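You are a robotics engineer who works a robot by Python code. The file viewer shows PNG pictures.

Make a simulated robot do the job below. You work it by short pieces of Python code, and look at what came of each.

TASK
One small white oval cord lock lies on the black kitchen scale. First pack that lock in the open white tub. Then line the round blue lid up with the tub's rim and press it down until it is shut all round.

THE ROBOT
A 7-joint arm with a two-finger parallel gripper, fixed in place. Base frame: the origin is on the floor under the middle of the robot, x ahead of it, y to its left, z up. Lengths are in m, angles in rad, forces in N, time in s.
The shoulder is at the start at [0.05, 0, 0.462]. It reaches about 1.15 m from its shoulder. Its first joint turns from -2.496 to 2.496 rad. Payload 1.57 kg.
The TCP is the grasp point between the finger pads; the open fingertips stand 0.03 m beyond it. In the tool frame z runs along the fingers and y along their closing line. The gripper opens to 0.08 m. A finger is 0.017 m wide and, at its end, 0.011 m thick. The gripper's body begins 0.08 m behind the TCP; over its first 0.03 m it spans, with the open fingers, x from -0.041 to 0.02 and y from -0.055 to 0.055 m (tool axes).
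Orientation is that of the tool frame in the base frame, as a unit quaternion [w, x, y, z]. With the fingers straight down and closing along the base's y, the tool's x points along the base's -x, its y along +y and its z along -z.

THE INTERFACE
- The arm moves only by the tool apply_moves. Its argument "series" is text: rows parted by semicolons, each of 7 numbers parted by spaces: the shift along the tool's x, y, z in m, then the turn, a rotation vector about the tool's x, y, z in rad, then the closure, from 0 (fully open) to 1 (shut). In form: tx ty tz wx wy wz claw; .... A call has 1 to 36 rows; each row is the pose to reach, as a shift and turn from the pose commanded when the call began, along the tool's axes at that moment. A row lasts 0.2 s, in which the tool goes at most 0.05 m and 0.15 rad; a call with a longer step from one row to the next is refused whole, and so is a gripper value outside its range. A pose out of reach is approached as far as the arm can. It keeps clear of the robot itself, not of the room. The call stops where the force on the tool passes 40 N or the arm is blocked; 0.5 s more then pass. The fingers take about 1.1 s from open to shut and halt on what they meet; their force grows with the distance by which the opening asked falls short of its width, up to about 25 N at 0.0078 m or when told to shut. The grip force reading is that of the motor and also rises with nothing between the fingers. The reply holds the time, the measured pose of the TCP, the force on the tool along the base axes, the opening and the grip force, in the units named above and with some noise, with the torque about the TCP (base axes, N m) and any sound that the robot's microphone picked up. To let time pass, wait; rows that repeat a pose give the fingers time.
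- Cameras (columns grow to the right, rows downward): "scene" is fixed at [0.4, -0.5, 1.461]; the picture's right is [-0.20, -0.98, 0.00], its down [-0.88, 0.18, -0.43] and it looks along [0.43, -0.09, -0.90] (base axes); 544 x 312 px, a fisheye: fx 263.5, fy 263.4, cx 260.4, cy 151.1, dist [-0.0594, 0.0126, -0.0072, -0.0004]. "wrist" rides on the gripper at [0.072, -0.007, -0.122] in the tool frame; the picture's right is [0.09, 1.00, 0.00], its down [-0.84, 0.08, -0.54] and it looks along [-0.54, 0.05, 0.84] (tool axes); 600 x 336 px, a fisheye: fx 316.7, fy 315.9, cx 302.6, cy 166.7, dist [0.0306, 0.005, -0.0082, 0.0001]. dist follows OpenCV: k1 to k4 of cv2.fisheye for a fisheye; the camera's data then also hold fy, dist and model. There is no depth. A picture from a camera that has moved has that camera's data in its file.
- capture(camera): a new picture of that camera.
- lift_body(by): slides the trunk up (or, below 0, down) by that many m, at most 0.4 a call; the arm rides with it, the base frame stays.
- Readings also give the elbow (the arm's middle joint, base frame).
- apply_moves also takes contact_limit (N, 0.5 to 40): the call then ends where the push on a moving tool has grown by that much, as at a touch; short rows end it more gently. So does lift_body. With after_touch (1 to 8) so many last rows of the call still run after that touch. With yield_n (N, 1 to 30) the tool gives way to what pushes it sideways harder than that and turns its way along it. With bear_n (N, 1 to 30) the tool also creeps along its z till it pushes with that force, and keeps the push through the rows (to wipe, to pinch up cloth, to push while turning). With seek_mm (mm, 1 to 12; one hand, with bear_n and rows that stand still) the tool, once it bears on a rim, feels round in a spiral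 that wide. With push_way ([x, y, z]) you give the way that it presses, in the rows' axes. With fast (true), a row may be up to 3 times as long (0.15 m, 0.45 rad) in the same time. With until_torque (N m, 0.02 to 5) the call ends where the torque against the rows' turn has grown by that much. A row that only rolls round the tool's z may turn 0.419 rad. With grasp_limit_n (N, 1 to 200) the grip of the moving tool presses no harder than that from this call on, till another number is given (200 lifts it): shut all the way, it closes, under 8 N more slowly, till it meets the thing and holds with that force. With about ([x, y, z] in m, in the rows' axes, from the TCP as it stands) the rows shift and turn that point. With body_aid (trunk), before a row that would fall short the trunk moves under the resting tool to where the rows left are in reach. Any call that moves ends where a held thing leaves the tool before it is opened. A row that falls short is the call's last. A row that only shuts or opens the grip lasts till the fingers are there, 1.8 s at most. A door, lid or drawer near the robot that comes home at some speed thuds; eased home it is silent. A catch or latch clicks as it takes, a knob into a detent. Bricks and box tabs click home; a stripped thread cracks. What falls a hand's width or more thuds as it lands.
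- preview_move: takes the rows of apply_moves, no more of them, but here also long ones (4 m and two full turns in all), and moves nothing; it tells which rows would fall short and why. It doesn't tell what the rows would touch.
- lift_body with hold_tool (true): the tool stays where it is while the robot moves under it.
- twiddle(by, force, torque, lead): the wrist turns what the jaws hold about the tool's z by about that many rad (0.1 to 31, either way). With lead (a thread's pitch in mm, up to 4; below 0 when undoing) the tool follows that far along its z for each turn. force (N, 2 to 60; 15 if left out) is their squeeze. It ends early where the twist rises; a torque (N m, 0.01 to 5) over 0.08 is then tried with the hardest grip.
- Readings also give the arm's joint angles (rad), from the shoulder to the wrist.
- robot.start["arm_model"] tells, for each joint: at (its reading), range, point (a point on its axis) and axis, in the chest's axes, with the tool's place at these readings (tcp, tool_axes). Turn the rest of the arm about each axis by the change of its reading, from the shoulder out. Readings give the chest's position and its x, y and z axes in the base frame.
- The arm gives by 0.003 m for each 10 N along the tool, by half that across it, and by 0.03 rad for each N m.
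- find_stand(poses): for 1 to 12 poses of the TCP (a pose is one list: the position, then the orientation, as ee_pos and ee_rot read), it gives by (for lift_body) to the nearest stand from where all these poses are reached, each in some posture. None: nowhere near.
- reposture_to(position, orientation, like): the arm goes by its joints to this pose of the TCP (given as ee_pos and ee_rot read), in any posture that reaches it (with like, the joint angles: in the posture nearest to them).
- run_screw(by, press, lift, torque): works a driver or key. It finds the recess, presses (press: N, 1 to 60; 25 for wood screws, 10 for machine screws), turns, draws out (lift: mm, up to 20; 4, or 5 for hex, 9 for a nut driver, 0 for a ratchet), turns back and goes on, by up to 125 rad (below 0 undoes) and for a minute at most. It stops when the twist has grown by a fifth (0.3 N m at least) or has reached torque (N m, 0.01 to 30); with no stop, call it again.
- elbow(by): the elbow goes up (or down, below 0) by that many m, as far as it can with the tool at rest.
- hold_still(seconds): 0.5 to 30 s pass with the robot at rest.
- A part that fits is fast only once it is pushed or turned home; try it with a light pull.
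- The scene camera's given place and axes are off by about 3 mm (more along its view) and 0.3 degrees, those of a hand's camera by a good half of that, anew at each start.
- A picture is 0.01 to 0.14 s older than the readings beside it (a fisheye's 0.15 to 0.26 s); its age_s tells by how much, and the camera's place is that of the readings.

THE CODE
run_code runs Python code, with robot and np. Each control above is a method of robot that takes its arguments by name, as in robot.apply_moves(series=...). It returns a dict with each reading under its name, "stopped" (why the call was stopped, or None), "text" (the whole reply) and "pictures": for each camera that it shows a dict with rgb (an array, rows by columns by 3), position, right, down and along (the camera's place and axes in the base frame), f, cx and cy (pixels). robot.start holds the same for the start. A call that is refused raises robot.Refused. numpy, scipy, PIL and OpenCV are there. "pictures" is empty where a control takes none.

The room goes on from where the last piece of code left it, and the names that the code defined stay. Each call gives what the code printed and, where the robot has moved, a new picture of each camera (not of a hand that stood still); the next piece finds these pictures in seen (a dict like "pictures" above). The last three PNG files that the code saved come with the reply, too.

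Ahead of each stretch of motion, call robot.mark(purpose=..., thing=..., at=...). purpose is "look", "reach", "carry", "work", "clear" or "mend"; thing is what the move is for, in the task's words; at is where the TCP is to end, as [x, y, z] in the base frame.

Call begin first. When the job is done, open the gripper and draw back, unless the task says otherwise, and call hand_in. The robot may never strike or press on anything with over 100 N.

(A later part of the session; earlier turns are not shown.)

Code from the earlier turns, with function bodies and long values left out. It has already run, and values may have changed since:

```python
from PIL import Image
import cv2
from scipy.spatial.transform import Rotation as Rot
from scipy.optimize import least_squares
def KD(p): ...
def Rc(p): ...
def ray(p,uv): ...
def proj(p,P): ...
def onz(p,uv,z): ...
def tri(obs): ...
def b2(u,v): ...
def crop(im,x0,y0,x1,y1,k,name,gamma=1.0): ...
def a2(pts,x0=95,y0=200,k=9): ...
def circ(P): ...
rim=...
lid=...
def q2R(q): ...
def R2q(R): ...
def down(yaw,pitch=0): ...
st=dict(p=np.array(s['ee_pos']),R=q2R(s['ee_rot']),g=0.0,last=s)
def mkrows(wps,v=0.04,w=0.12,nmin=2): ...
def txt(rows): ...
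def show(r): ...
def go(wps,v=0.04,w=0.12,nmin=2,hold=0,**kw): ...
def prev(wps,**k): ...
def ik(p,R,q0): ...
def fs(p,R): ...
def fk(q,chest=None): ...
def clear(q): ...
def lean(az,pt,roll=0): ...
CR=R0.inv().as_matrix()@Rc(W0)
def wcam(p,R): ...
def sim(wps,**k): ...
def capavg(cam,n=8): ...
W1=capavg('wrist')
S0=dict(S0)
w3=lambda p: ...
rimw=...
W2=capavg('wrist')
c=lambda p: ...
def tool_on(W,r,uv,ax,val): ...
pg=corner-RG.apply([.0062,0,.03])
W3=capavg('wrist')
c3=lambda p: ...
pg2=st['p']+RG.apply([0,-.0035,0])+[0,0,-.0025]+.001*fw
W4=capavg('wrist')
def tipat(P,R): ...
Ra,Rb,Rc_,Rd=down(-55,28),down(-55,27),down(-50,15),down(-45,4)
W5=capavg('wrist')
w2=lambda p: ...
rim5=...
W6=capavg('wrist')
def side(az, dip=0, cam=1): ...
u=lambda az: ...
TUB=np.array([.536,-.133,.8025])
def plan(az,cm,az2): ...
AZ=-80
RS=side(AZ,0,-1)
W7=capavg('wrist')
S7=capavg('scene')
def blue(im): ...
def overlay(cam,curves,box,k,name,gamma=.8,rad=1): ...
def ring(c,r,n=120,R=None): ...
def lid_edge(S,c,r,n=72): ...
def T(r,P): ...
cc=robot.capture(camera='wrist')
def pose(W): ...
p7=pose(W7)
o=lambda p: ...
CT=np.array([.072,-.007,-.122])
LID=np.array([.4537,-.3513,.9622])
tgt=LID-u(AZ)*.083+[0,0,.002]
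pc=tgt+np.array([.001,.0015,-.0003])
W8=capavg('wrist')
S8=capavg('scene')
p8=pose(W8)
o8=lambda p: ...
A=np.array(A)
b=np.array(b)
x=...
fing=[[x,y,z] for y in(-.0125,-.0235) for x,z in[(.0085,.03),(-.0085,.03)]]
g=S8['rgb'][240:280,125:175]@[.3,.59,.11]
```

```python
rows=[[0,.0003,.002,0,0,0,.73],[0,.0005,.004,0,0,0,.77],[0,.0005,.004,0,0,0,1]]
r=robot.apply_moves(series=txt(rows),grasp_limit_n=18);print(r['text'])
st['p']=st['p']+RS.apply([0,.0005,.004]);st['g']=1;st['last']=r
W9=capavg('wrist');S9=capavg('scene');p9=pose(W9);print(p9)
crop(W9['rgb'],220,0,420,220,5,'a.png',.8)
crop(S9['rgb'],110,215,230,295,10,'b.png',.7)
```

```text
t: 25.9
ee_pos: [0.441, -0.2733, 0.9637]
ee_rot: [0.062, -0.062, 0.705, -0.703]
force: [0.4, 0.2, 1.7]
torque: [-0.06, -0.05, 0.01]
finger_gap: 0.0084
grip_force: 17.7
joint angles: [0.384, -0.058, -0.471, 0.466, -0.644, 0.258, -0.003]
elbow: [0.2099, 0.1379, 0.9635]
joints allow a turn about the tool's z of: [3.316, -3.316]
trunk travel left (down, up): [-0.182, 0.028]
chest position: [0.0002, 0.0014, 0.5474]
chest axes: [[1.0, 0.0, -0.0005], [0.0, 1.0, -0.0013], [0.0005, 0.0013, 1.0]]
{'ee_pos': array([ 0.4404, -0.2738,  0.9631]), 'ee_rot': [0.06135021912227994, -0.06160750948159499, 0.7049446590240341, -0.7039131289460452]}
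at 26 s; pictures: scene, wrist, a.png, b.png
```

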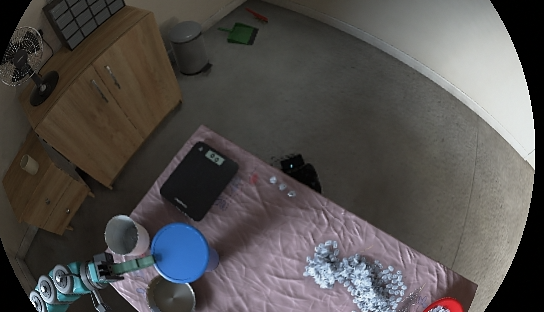

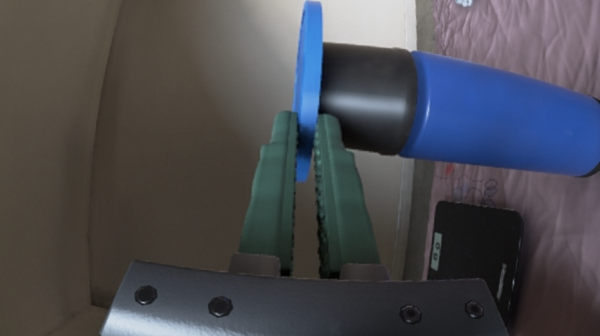

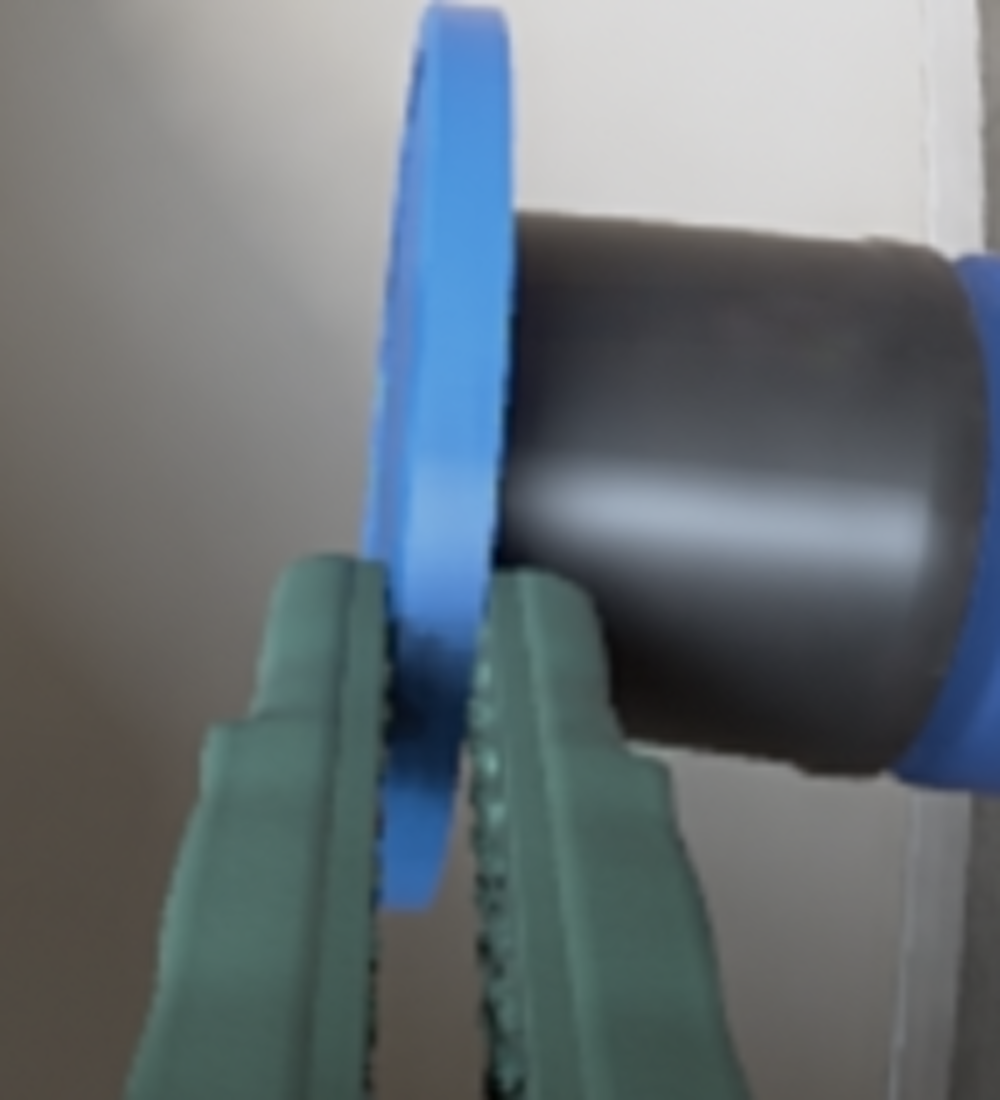

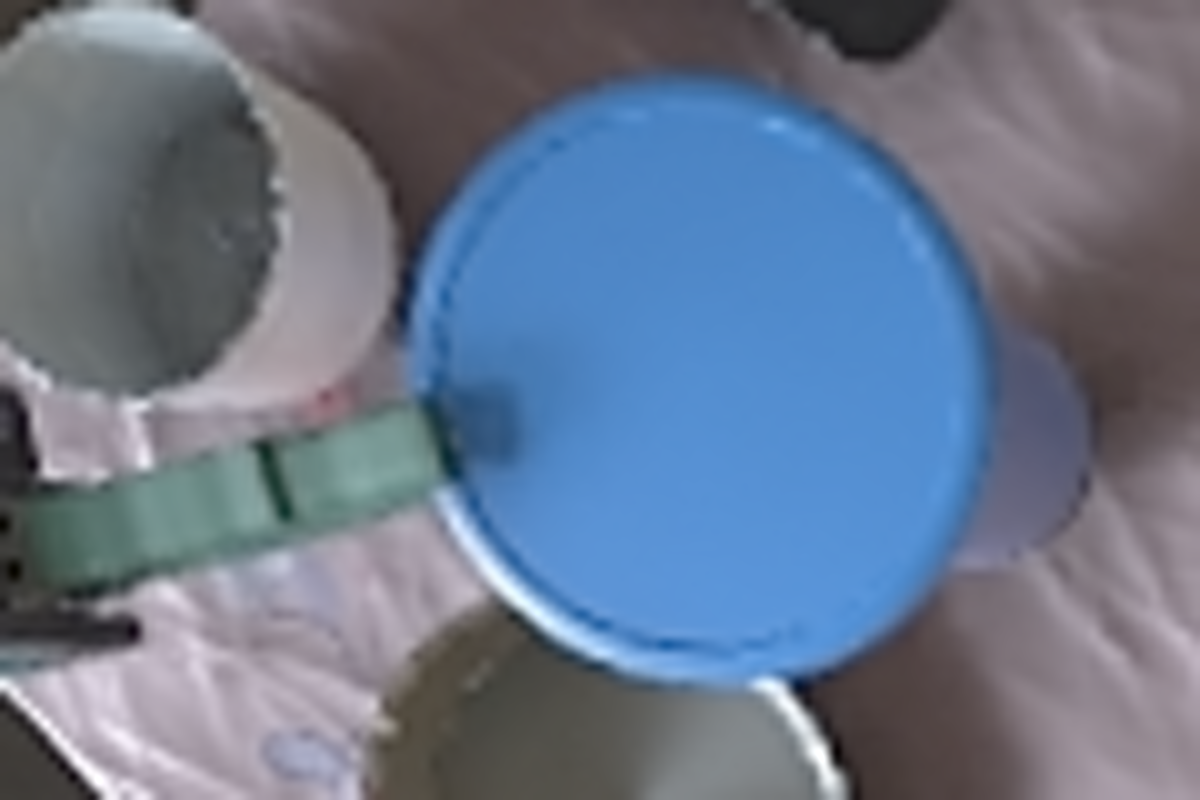

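```python
robot.mark(purpose='carry',thing='round blue lid',at=(TUB-u(AZ)*.083+[0,0,.022]).tolist())
r=go([(st['p']+[0,0,.028],RS,1)],v=.012)
W10=capavg('wrist');S10=capavg('scene');p10=pose(W10);print(p10)
crop(W10['rgb'],220,0,420,220,5,'a.png',.8)
crop(S10['rgb'],110,215,230,295,10,'b.png',.7)
```

```text
4 rows
t: 27.1
ee_pos: [0.4401, -0.2729, 0.9909]
ee_rot: [-0.064, 0.061, -0.704, 0.705]
force: [-0.1, 0.0, -0.6]
torque: [0.0, -0.01, 0.03]
finger_gap: 0.0082
grip_force: 16.6
joint angles: [0.421, -0.061, -0.436, 0.443, -0.674, 0.272, -0.058]
elbow: [0.2081, 0.1315, 0.9816]
joints allow a turn about the tool's z of: [3.491, -3.142]
trunk travel left (down, up): [-0.182, 0.028]
chest position: [0.0002, 0.0014, 0.5473]
chest axes: [[1.0, 0.0, -0.0006], [0.0, 1.0, -0.0013], [0.0006, 0.0013, 1.0]]
{'ee_pos': array([ 0.4411, -0.2744,  0.9918]), 'ee_rot': [-0.06346968531563685, 0.06035101596271868, -0.7030108981427642, 0.7057655637750441]}
at 27 s; pictures: scene, wrist, a.png, b.png
```

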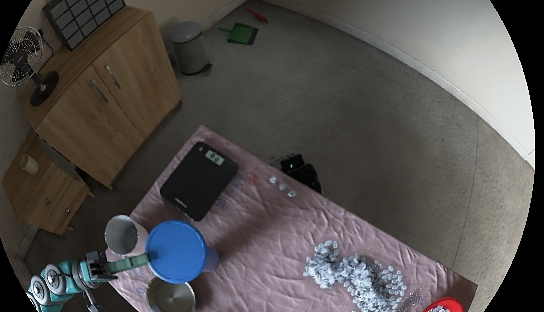

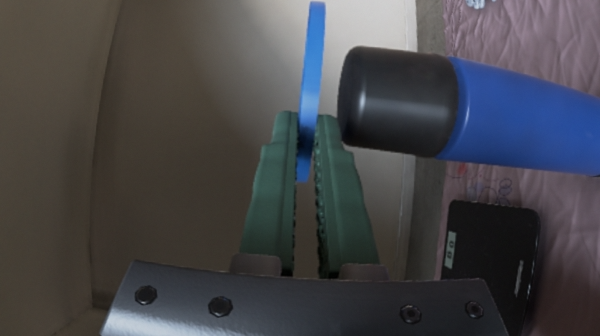

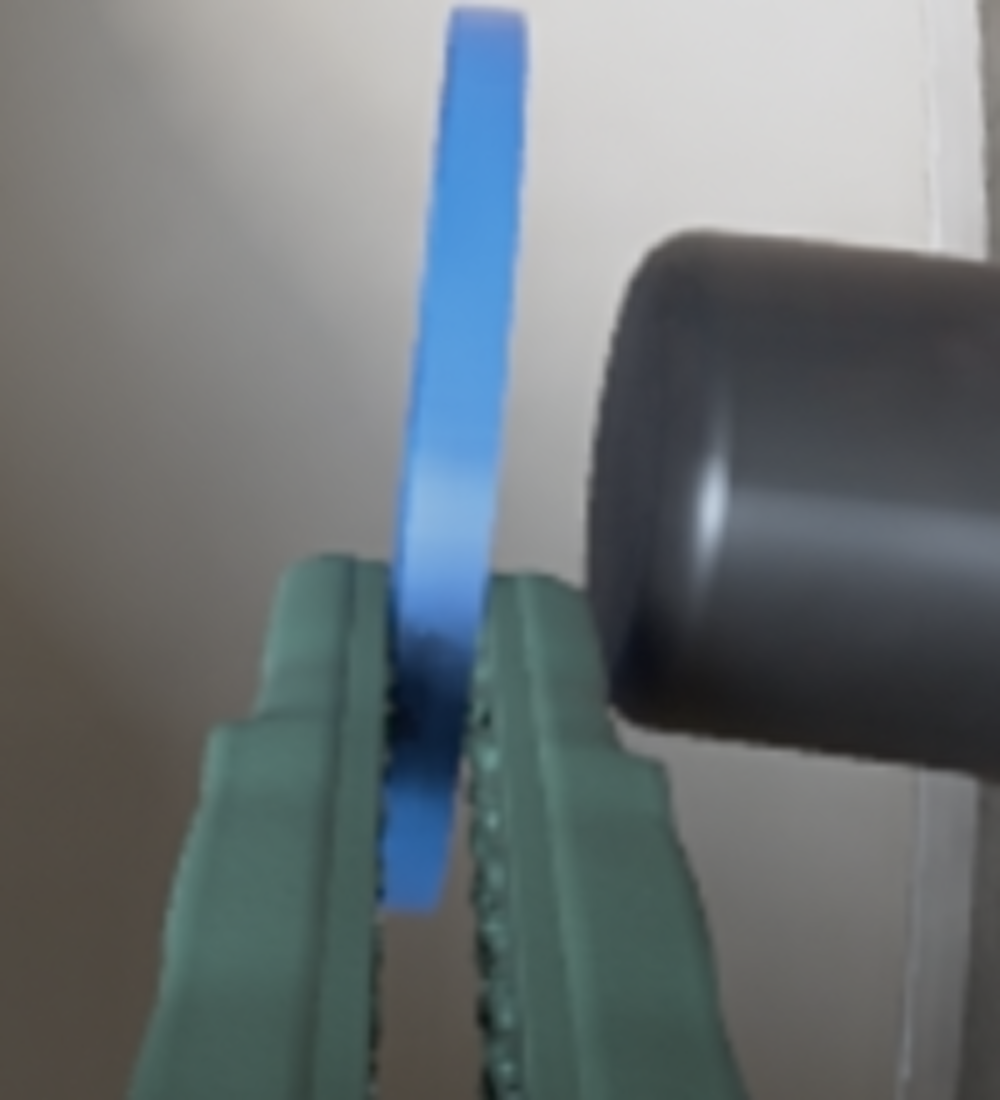

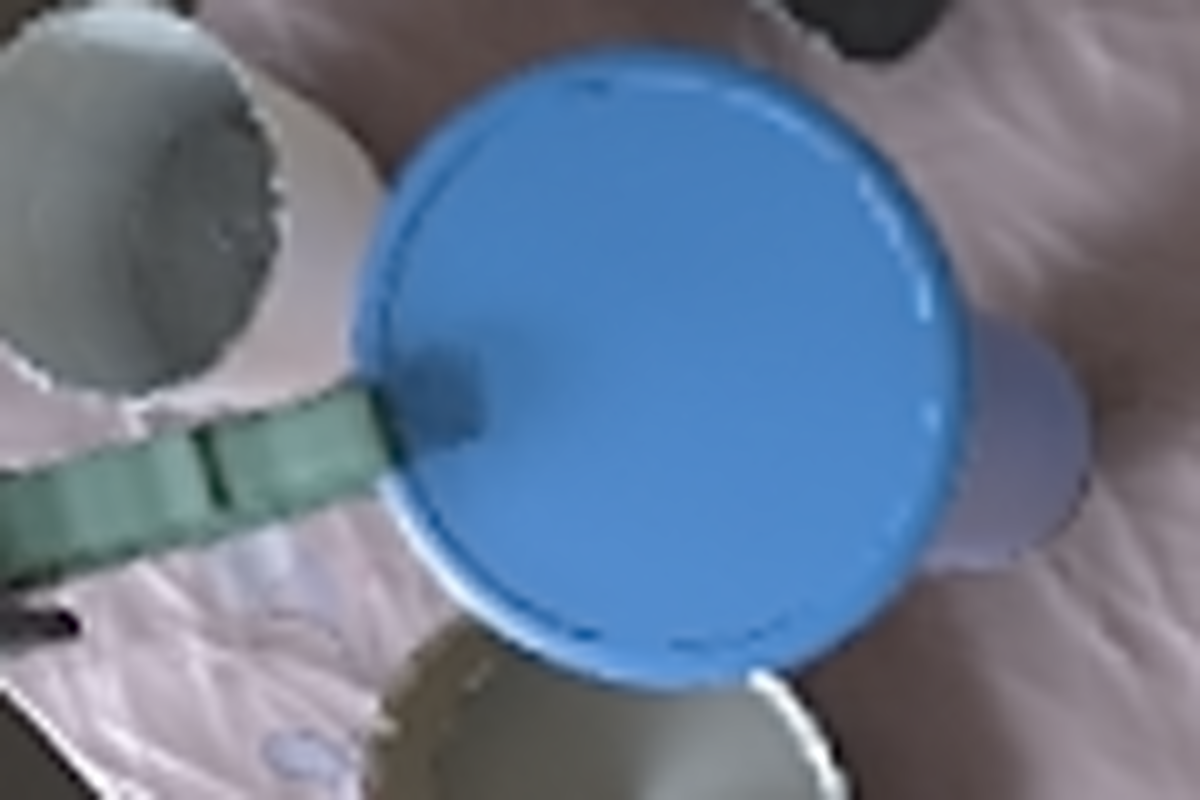

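```python
LT=np.array([0,.0015,.082])
RP=side(AZ,8,-1)
def lidat(c,R): return np.array(c)-R.apply(LT)
Rm=side(AZ,4,-1)
wp=[(lidat([.50,-.22,.975],Rm),Rm,1),(lidat(TUB+.005*u(AZ)+[0,0,.034],RP),RP,1)]
pv=prev(wp,v=.03)
if 'every row' in pv['text']:
    r=go(wp,v=.03)
    W11=capavg('wrist');S11=capavg('scene');p11=pose(W11);print(p11,st['p'])
    crop(W11['rgb'],240,0,480,220,5,'a.png',.8)
    crop(S11['rgb'],80,195,170,275,12,'b.png',.7)
```

```text
12 every row is in reach
12 rows
t: 30.0
ee_pos: [0.5222, -0.0587, 0.8511]
ee_rot: [0.06, -0.066, 0.751, -0.655]
force: [0.5, 0.2, 0.1]
torque: [0.0, -0.01, 0.04]
finger_gap: 0.0082
grip_force: 17.6
joint angles: [0.049, 0.047, -0.534, 0.363, -0.384, 0.48, 0.07]
elbow: [0.2427, 0.2266, 0.9133]
joints allow a turn about the tool's z of: [2.967, -3.491]
trunk travel left (down, up): [-0.182, 0.028]
chest position: [0.0005, 0.0018, 0.5473]
chest axes: [[1.0, 0.0, -0.0011], [0.0, 1.0, -0.002], [0.0011, 0.002, 1.0]]
{'ee_pos': array([ 0.5222, -0.0593,  0.8518]), 'ee_rot': [0.058000318539614175, -0.0648387083281704, 0.7500261449817505, -0.6556620217729955]} [ 0.5228 -0.0582  0.8494]
at 30 s; pictures: scene, wrist, a.png, b.png
```

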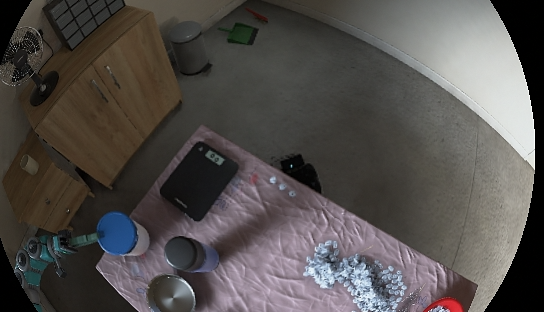

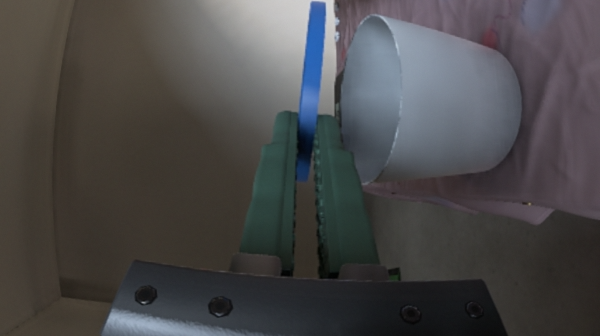

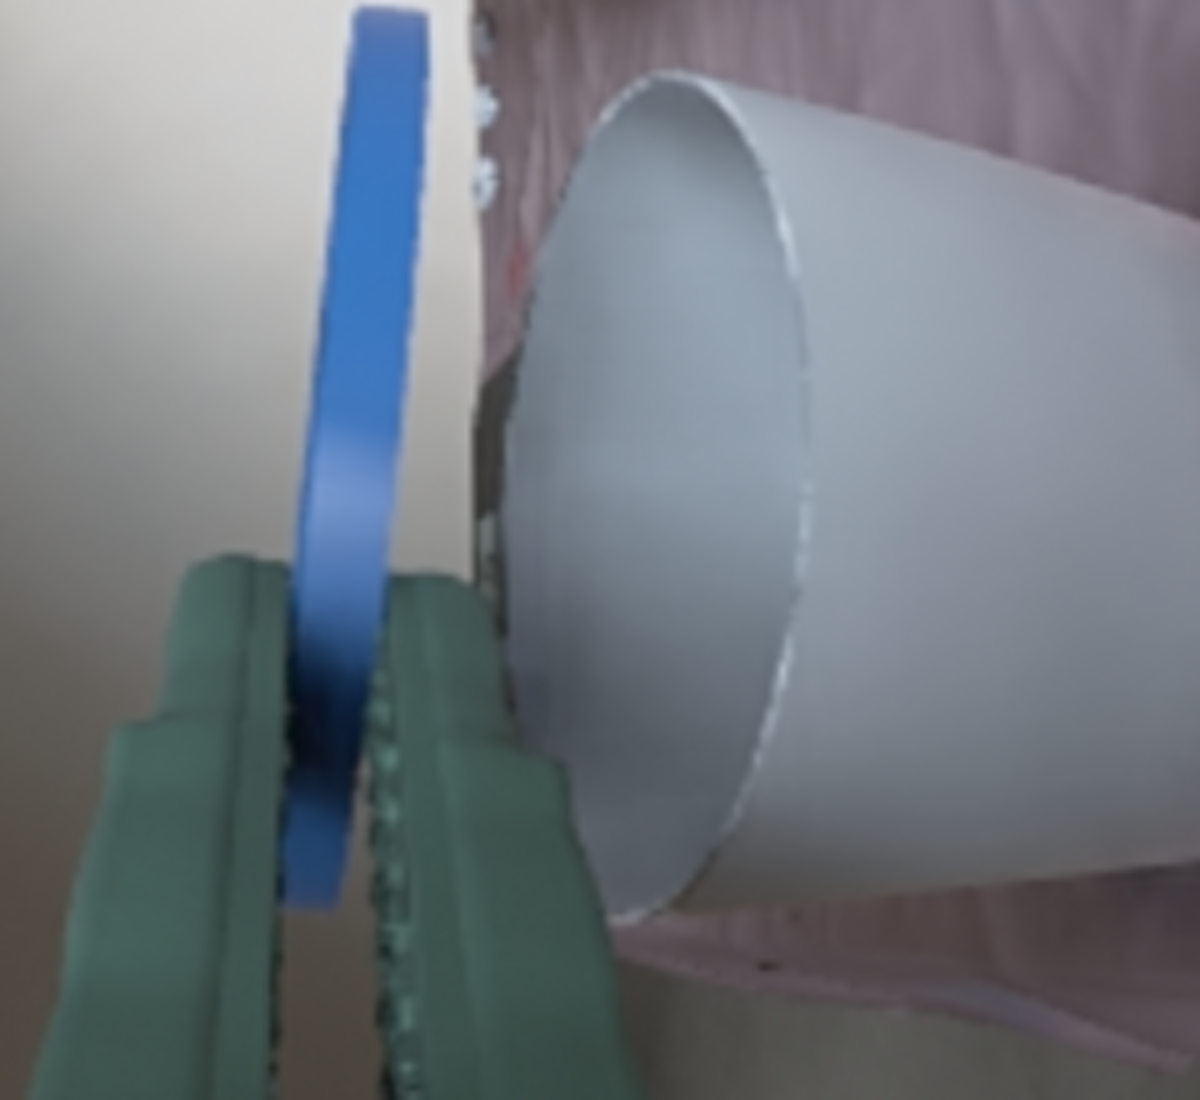

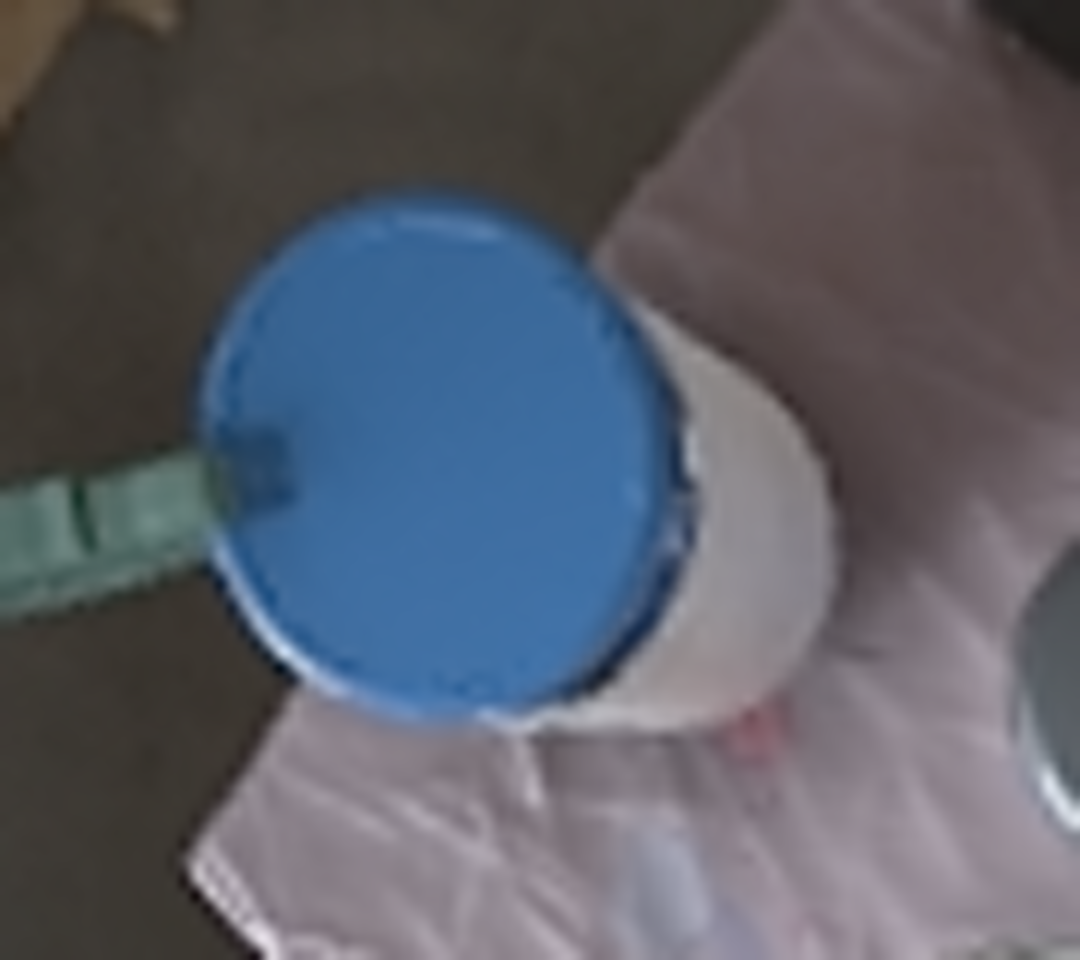

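```python
from scipy.spatial import ConvexHull
o11=lambda p:a2(p,240,0,5)
rim11=o11([(665,70),(630,85),(595,126),(560,200),(528,310),(505,440),(498,560),(505,680),(622,925),(660,913),(700,876),(738,820),(768,745),(793,660),(809,560),(812,480),(808,360),(798,265),(778,190),(745,115),(710,80)])
def sil(cam,P,uv):
    d=P-cam['position'];a=d.mean(0);a/=np.linalg.norm(a);e1=np.cross(a,[.3,.5,.8]);e1/=np.linalg.norm(e1);E=np.c_[e1,np.cross(a,e1)]
    g=lambda d:(d@E)/(d@a)[:,None]
    H=ConvexHull(g(d)).equations;q=g(ray(cam,uv).reshape(-1,3))
    return (q@H[:,:2].T+H[:,2]).max(1)*cam['f']
def cyl(c,tilt,r,h,R=None):
    Rt=Rot.from_rotvec([tilt[0],tilt[1],0]);Rt=Rt if R is None else R*Rt
    return np.vstack([ring(c+Rt.apply([0,0,dz]),rr,90,Rt) for dz,rr in[(-h/2,r),(h/2-.001,r),(h/2,r-.001)]])
def adj(cam,x):
    c=dict(cam);M=Rc(cam);c['position']=cam['position']+M@x[:3];c['right'],c['down'],c['along']=(M@Rot.from_rotvec(x[3:6]).as_matrix()).T;return c
lidw11=o11([(375,7),(410,9),(352,30),(338,150),(320,300),(303,470),(430,40),(424,170),(412,330),(396,500),(295,907),(322,909),(346,850),(360,760)])
lidw7=o([(410,9),(455,12),(320,1078),(365,1081),(476,100),(474,230),(450,600),(412,900),(380,60),(351,330),(329,590),(299,950)])
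lidw8=o8([(455,14),(490,17),(372,897),(412,900),(511,120),(497,440),(452,780),(417,120),(385,440),(360,780)])
eS11=a2([(425,192),(340,205),(265,260),(215,345),(201,420),(225,580),(275,660),(350,708),(430,722),(510,200),(580,252),(635,325),(668,400),(676,480)],80,195,12)
R11=q2R(p11['ee_rot'])
def res(x):
    cs,cw=x[0:6],x[6:12];tb=ring(x[12:15],x[15],90);rl,h=x[16:18];L0=cyl(x[18:21],[0,0],rl,h);L1=cyl(x[21:24],x[24:26],rl,h);bs=x[26]
    out=[sil(adj(S0,cs),tb,rim)-bs,sil(adj(W1,cw),tb,rimw)*.7,sil(adj(W5,cw),tb,rim5)*.4,sil(adj(W11,cw),tb,rim11),
      (sil(adj(S7,cs),L0,lid)-bs),sil(adj(W7,cw),L0,lidw7),sil(adj(W8,cw),L0,lidw8),sil(adj(W11,cw),L1,lidw11),sil(adj(S11,cs),L1,eS11)-bs]
    return np.r_[np.concatenate(out)/.4,cs/[.003,.003,.005,.005,.005,.005],cw/[.002,.002,.003,.003,.003,.003],bs/.3]
x0=np.r_[np.zeros(12),TUB,.0577,.06,.009,LID,T(p11,LT),.15,.03,0.2]
B=least_squares(res,x0,x_scale=np.r_[np.ones(26)*.001,.1]);x=B.x
print('rms',np.sqrt(np.mean(B.fun**2))*.4);print('scene',x[:6],'wrist',x[6:12]);print('tub',x[12:16],'lid r,h',x[16:18],'on flask',x[18:21],'held',x[21:26],x[26])
C=np.linalg.inv(B.jac.T@B.jac);J=np.zeros((3,27));J[:,21:24]=np.eye(3);J[:,12:15]=-np.eye(3)
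dv=x[21:24]-x[12:15];print('offset fwd,left,up',dv@u(AZ),dv@u(AZ+90),dv[2],np.sqrt(np.diag(J@C@J.T)))
print('lid in tool',R11.inv().apply(x[21:24]-p11['ee_pos']),'dip,roll',np.degrees(np.r_[x[24:26],0]@u(AZ+90)),np.degrees(np.r_[x[24:26],0]@u(AZ)))
cur=[(ring(x[12:15],x[15]),(255,0,0)),(cyl(x[21:24],x[24:26],*x[16:18]),(255,255,0))]
overlay(adj(W11,x[6:12]),cur,(270,0,430,200),6,'a.png');overlay(adj(S11,x[:6]),cur,(85,205,155,265),14,'b.png')
XB=x.copy()
```

```text
rms 0.4829717818011937
scene [ 0.0039 -0.001   0.0047  0.     -0.0003 -0.0027] wrist [-0.0013  0.0006  0.0021  0.0019 -0.0015 -0.0049]
tub [ 0.5375 -0.136   0.8004  0.0588] lid r,h [0.0606 0.0092] on flask [ 0.4554 -0.3566  0.9647] held [ 0.5368 -0.1405  0.8393  0.1604  0.022 ] 0.06221093917367175
offset fwd,left,up 0.004326217834520516 -0.0014809853072731238 0.03893509468012535 [0.0003 0.0005 0.0004]
lid in tool [-0.0002  0.0014  0.0834] dip,roll 9.270197748601396 0.3565922759389951
at 30 s; pictures: a.png, b.png
```

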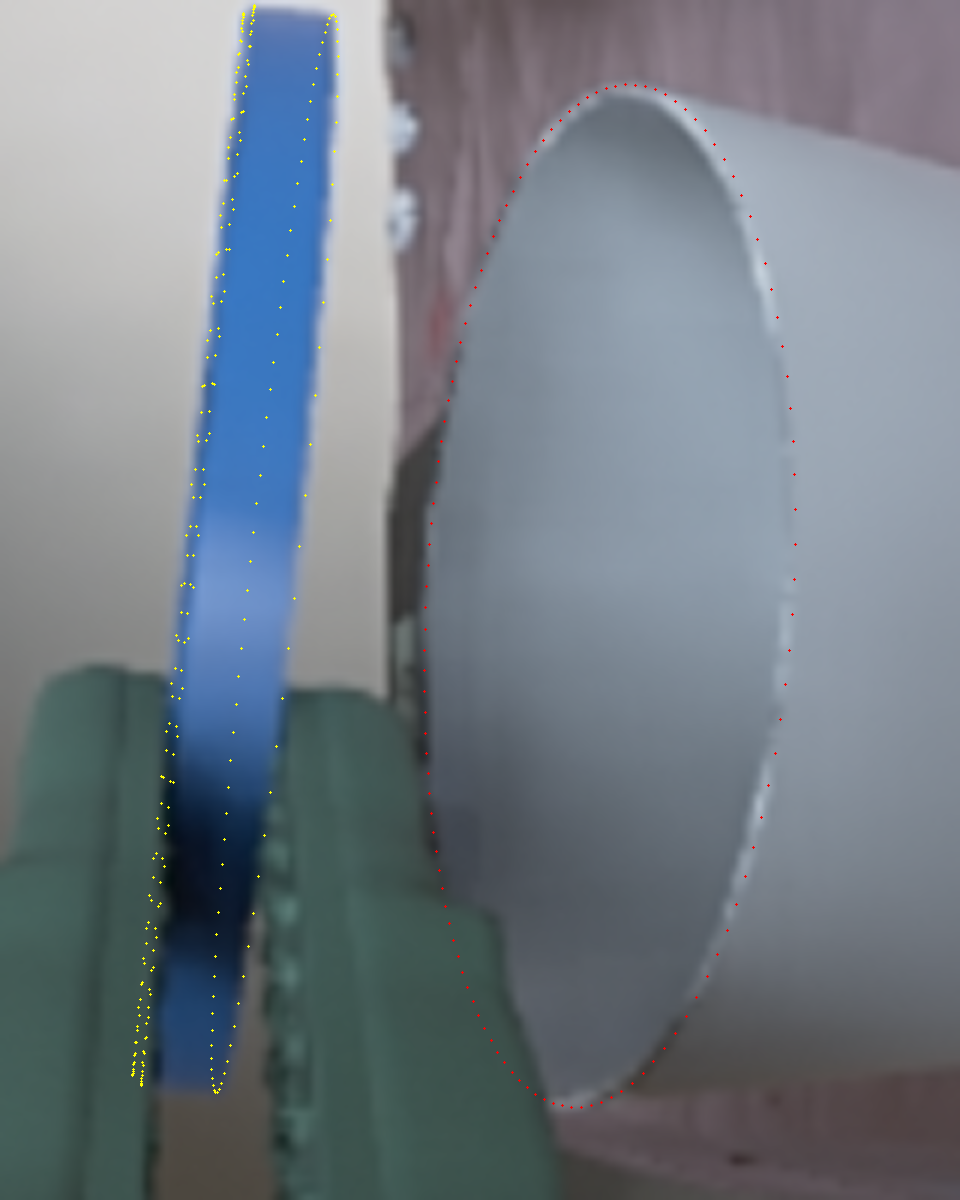

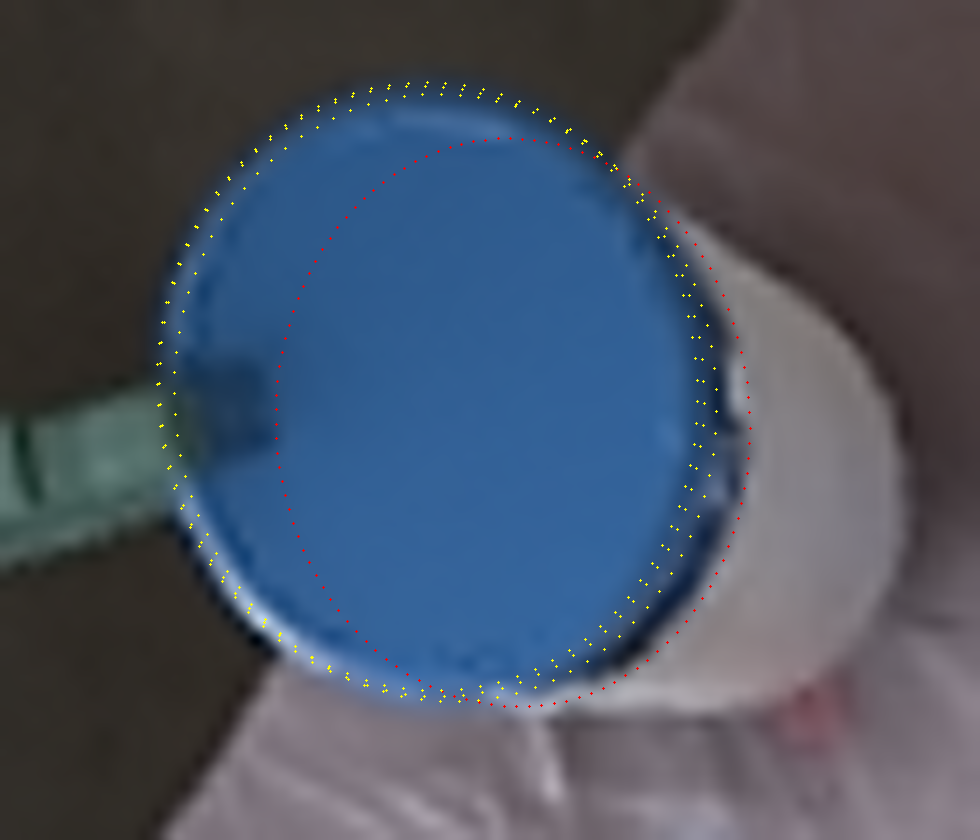

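```python
r=go([(st['p']+.0015*u(AZ+90)+[0,0,-.028],RP,1)],v=.007,contact_limit=3)
W12=capavg('wrist');S12=capavg('scene');p12=pose(W12);print(p12,st['p'])
LT=R11.inv().apply(XB[21:24]-p11['ee_pos']);LR=R11.inv()*Rot.from_rotvec([*XB[24:26],0]);TUB=XB[12:15].copy()
def rep(W,S):
    p=pose(W);c=T(p,LT);dv=c-TUB;print('fwd,left,up',dv@u(AZ),dv@u(AZ+90),dv[2])
    cur=[(ring(TUB,XB[15]),(255,0,0)),(cyl(c,[0,0],*XB[16:18],R=q2R(p['ee_rot'])*LR),(255,255,0))]
    overlay(adj(W,XB[6:12]),cur,(260,0,420,200),6,'a.png');overlay(adj(S,XB[:6]),cur,(85,205,155,265),14,'b.png')
rep(W12,S12)
```

```text
6 rows
t: 32.3
ee_pos: [0.5243, -0.059, 0.822]
ee_rot: [0.059, -0.066, 0.751, -0.654]
force: [0.1, 1.2, -1.0]
torque: [0.0, 0.02, -0.02]
finger_gap: 0.0081
grip_force: 17.0
joint angles: [-0.035, 0.065, -0.506, 0.387, -0.447, 0.475, 0.173]
elbow: [0.2461, 0.2282, 0.9056]
joints allow a turn about the tool's z of: [2.967, -3.491]
trunk travel left (down, up): [-0.182, 0.028]
chest position: [0.001, 0.0008, 0.5461]
chest axes: [[1.0, 0.0, -0.0011], [0.0, 1.0, -0.002], [0.0011, 0.002, 1.0]]
{'ee_pos': array([ 0.5238, -0.0589,  0.8222]), 'ee_rot': [0.058191468465561044, -0.06434942306278295, 0.7509241200099125, -0.6546647010009378]} [ 0.5243 -0.0579  0.8214]
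fwd,left,up 0.004152170369619929 0.00010781739824094123 0.009094060936673865
at 32 s; pictures: scene, wrist, a.png, b.png
```

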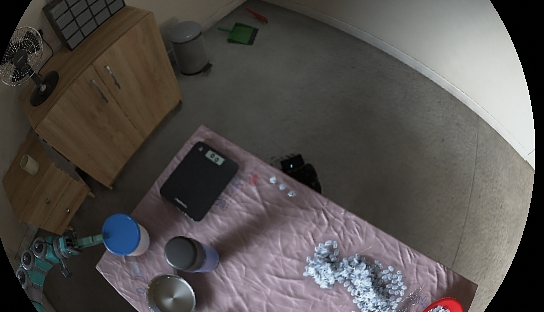

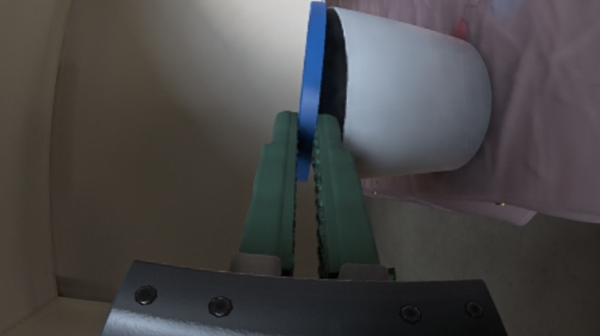

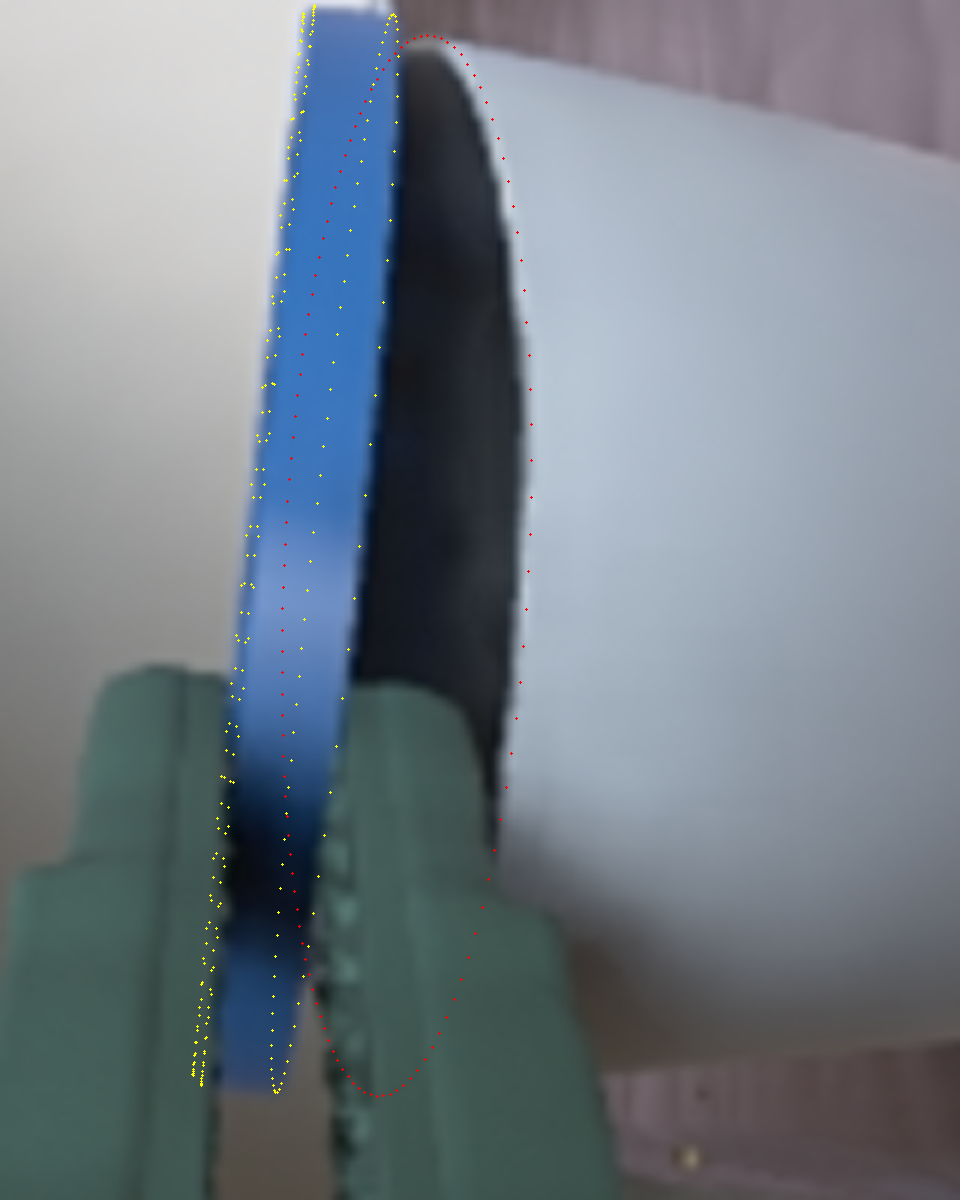

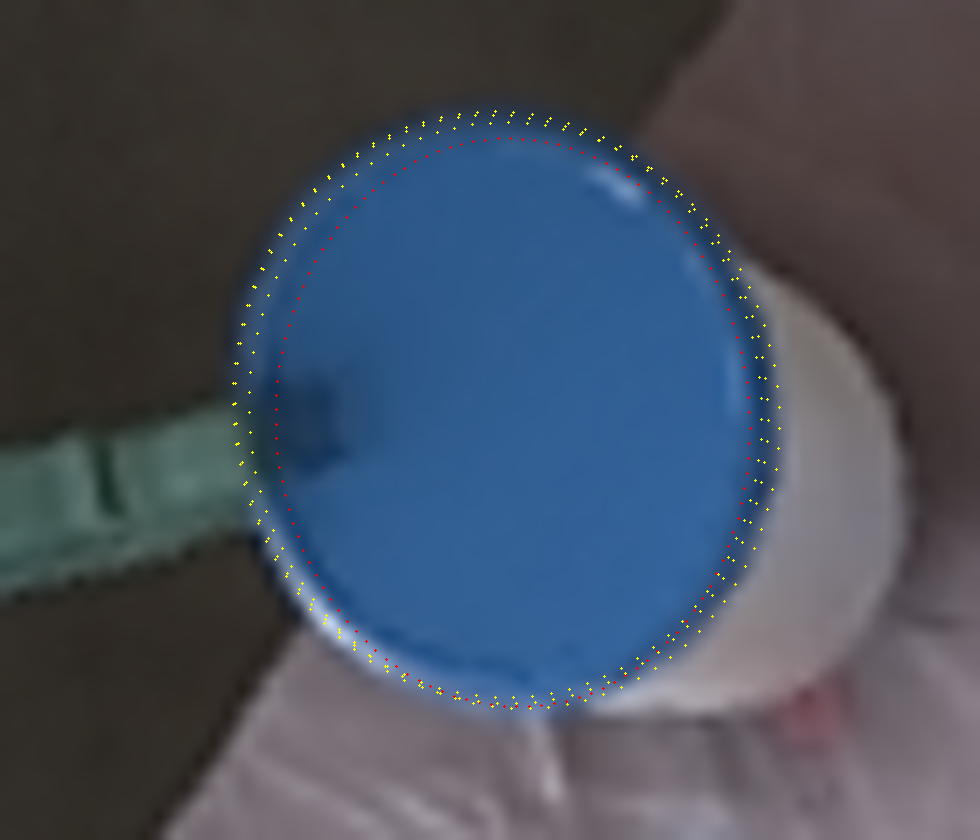

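```python
d1=RP.inv().apply(-.0028*u(AZ));dd=-.0028*u(AZ)+[0,0,.002];d2=RP.inv().apply(dd)
rows=[[*d1,0,0,0,1],[*((d1+d2)/2),0,0,0,.81],[*d2,0,0,0,.81],[*d2,0,0,0,.81]]
r=robot.apply_moves(series=txt(rows));print(r['text'])
st['p']=st['p']+dd;st['g']=.81;st['last']=r
W13=capavg('wrist');S13=capavg('scene');rep(W13,S13)
```

```text
t: 33.2
ee_pos: [0.5243, -0.0577, 0.8253]
ee_rot: [0.058, -0.066, 0.751, -0.654]
force: [0.1, 0.5, 0.5]
torque: [-0.02, 0.01, 0.01]
finger_gap: 0.0154
grip_force: 0.1
joint angles: [-0.035, 0.066, -0.504, 0.384, -0.449, 0.478, 0.168]
elbow: [0.2465, 0.2273, 0.9081]
joints allow a turn about the tool's z of: [2.967, -3.491]
trunk travel left (down, up): [-0.182, 0.028]
chest position: [0.001, 0.0008, 0.5461]
chest axes: [[1.0, 0.0, -0.0011], [0.0, 1.0, -0.002], [0.0011, 0.002, 1.0]]
fwd,left,up 0.002201239699318451 0.0006082016526167737 0.010736204974017172
at 33 s; pictures: scene, wrist, a.png, b.png
```

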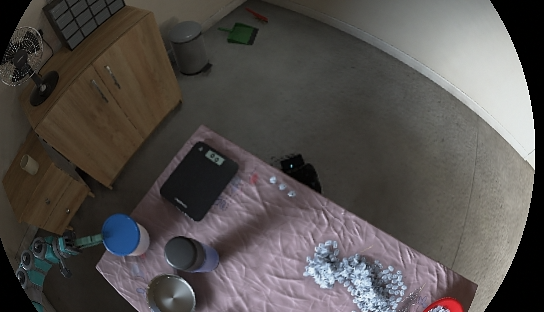

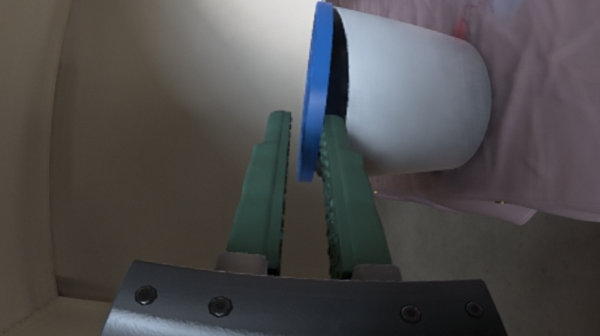

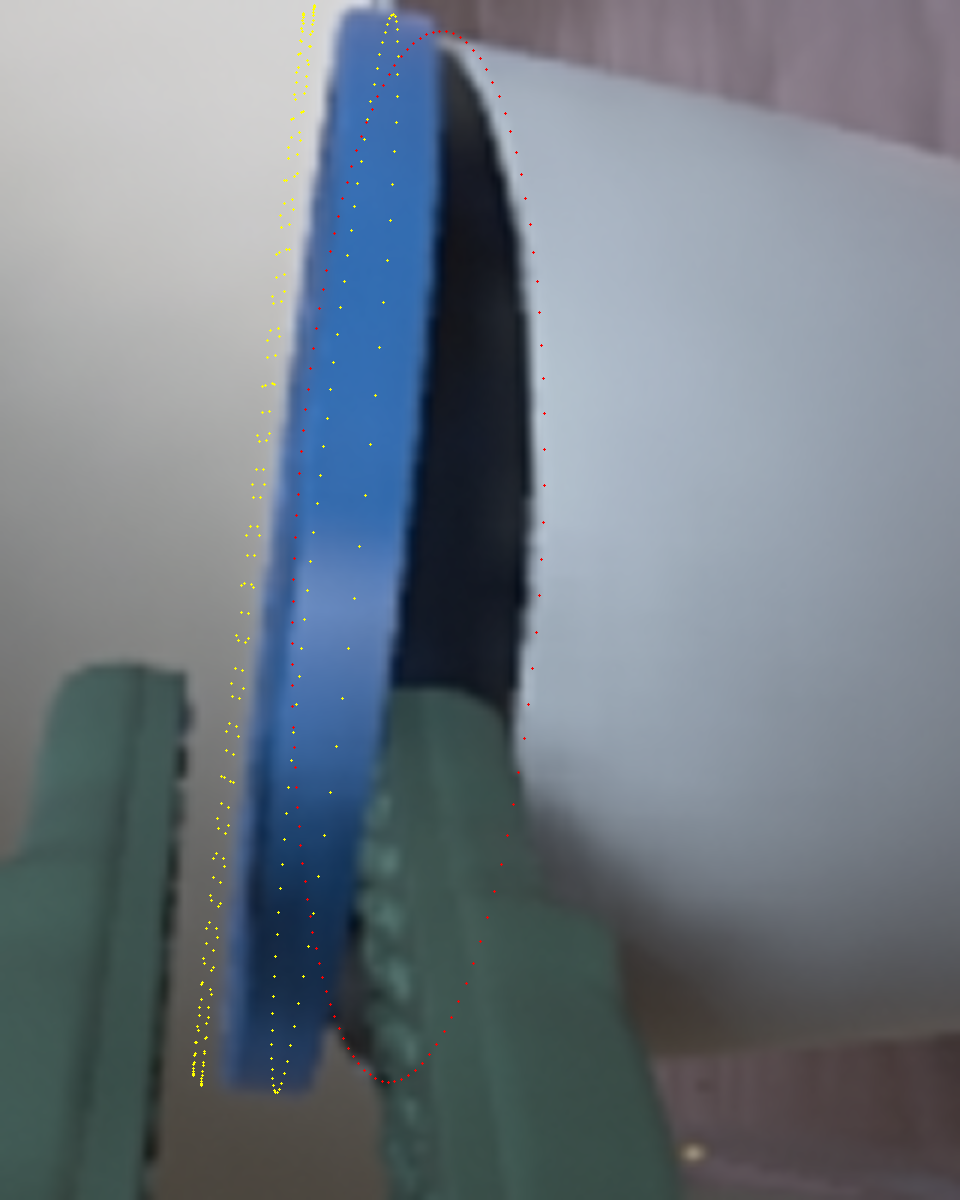

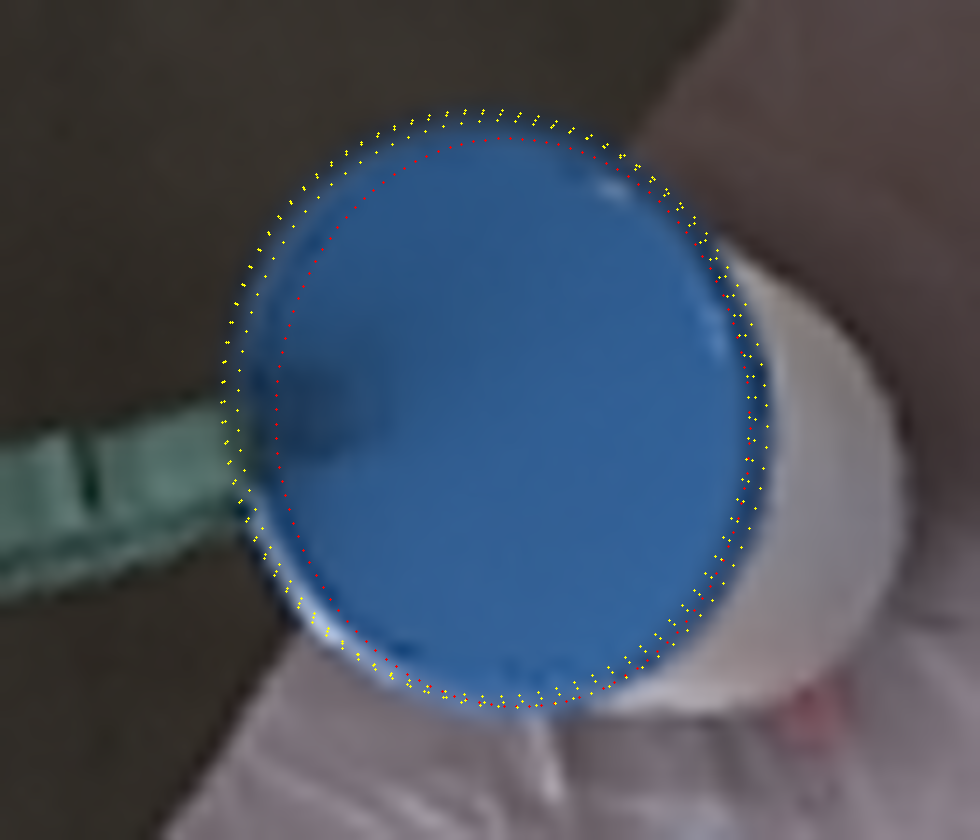

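```python
pb=st['p']-.02*u(AZ)
robot.mark(purpose='clear',thing='round blue lid',at=pb.tolist())
r=go([(pb,RP,.81)],v=.004)
W14=capavg('wrist');S14=capavg('scene')
def rep2(W,S,dz,box=(260,0,420,200),k=6):
    cur=[(ring(TUB,XB[15]),(255,0,0)),(cyl(TUB+[0,0,dz],[0,0],*XB[16:18]),(255,255,0))]
    overlay(adj(W,XB[6:12]),cur,box,k,'a.png');overlay(adj(S,XB[:6]),cur,(85,205,155,265),14,'b.png')
rep2(W14,S14,0)
```

```text
6 rows
t: 34.6
ee_pos: [0.5191, -0.0365, 0.8237]
ee_rot: [0.059, -0.066, 0.751, -0.655]
force: [-0.1, 0.0, -0.3]
torque: [-0.01, 0.0, 0.04]
finger_gap: 0.0153
grip_force: 0.1
joint angles: [-0.061, 0.068, -0.51, 0.377, -0.433, 0.496, 0.164]
elbow: [0.2404, 0.2353, 0.9065]
joints allow a turn about the tool's z of: [2.967, -3.491]
trunk travel left (down, up): [-0.182, 0.028]
chest position: [0.001, 0.0009, 0.5461]
chest axes: [[1.0, 0.0, -0.0011], [0.0, 1.0, -0.0021], [0.0011, 0.0021, 1.0]]
at 35 s; pictures: scene, wrist, a.png, b.png
```

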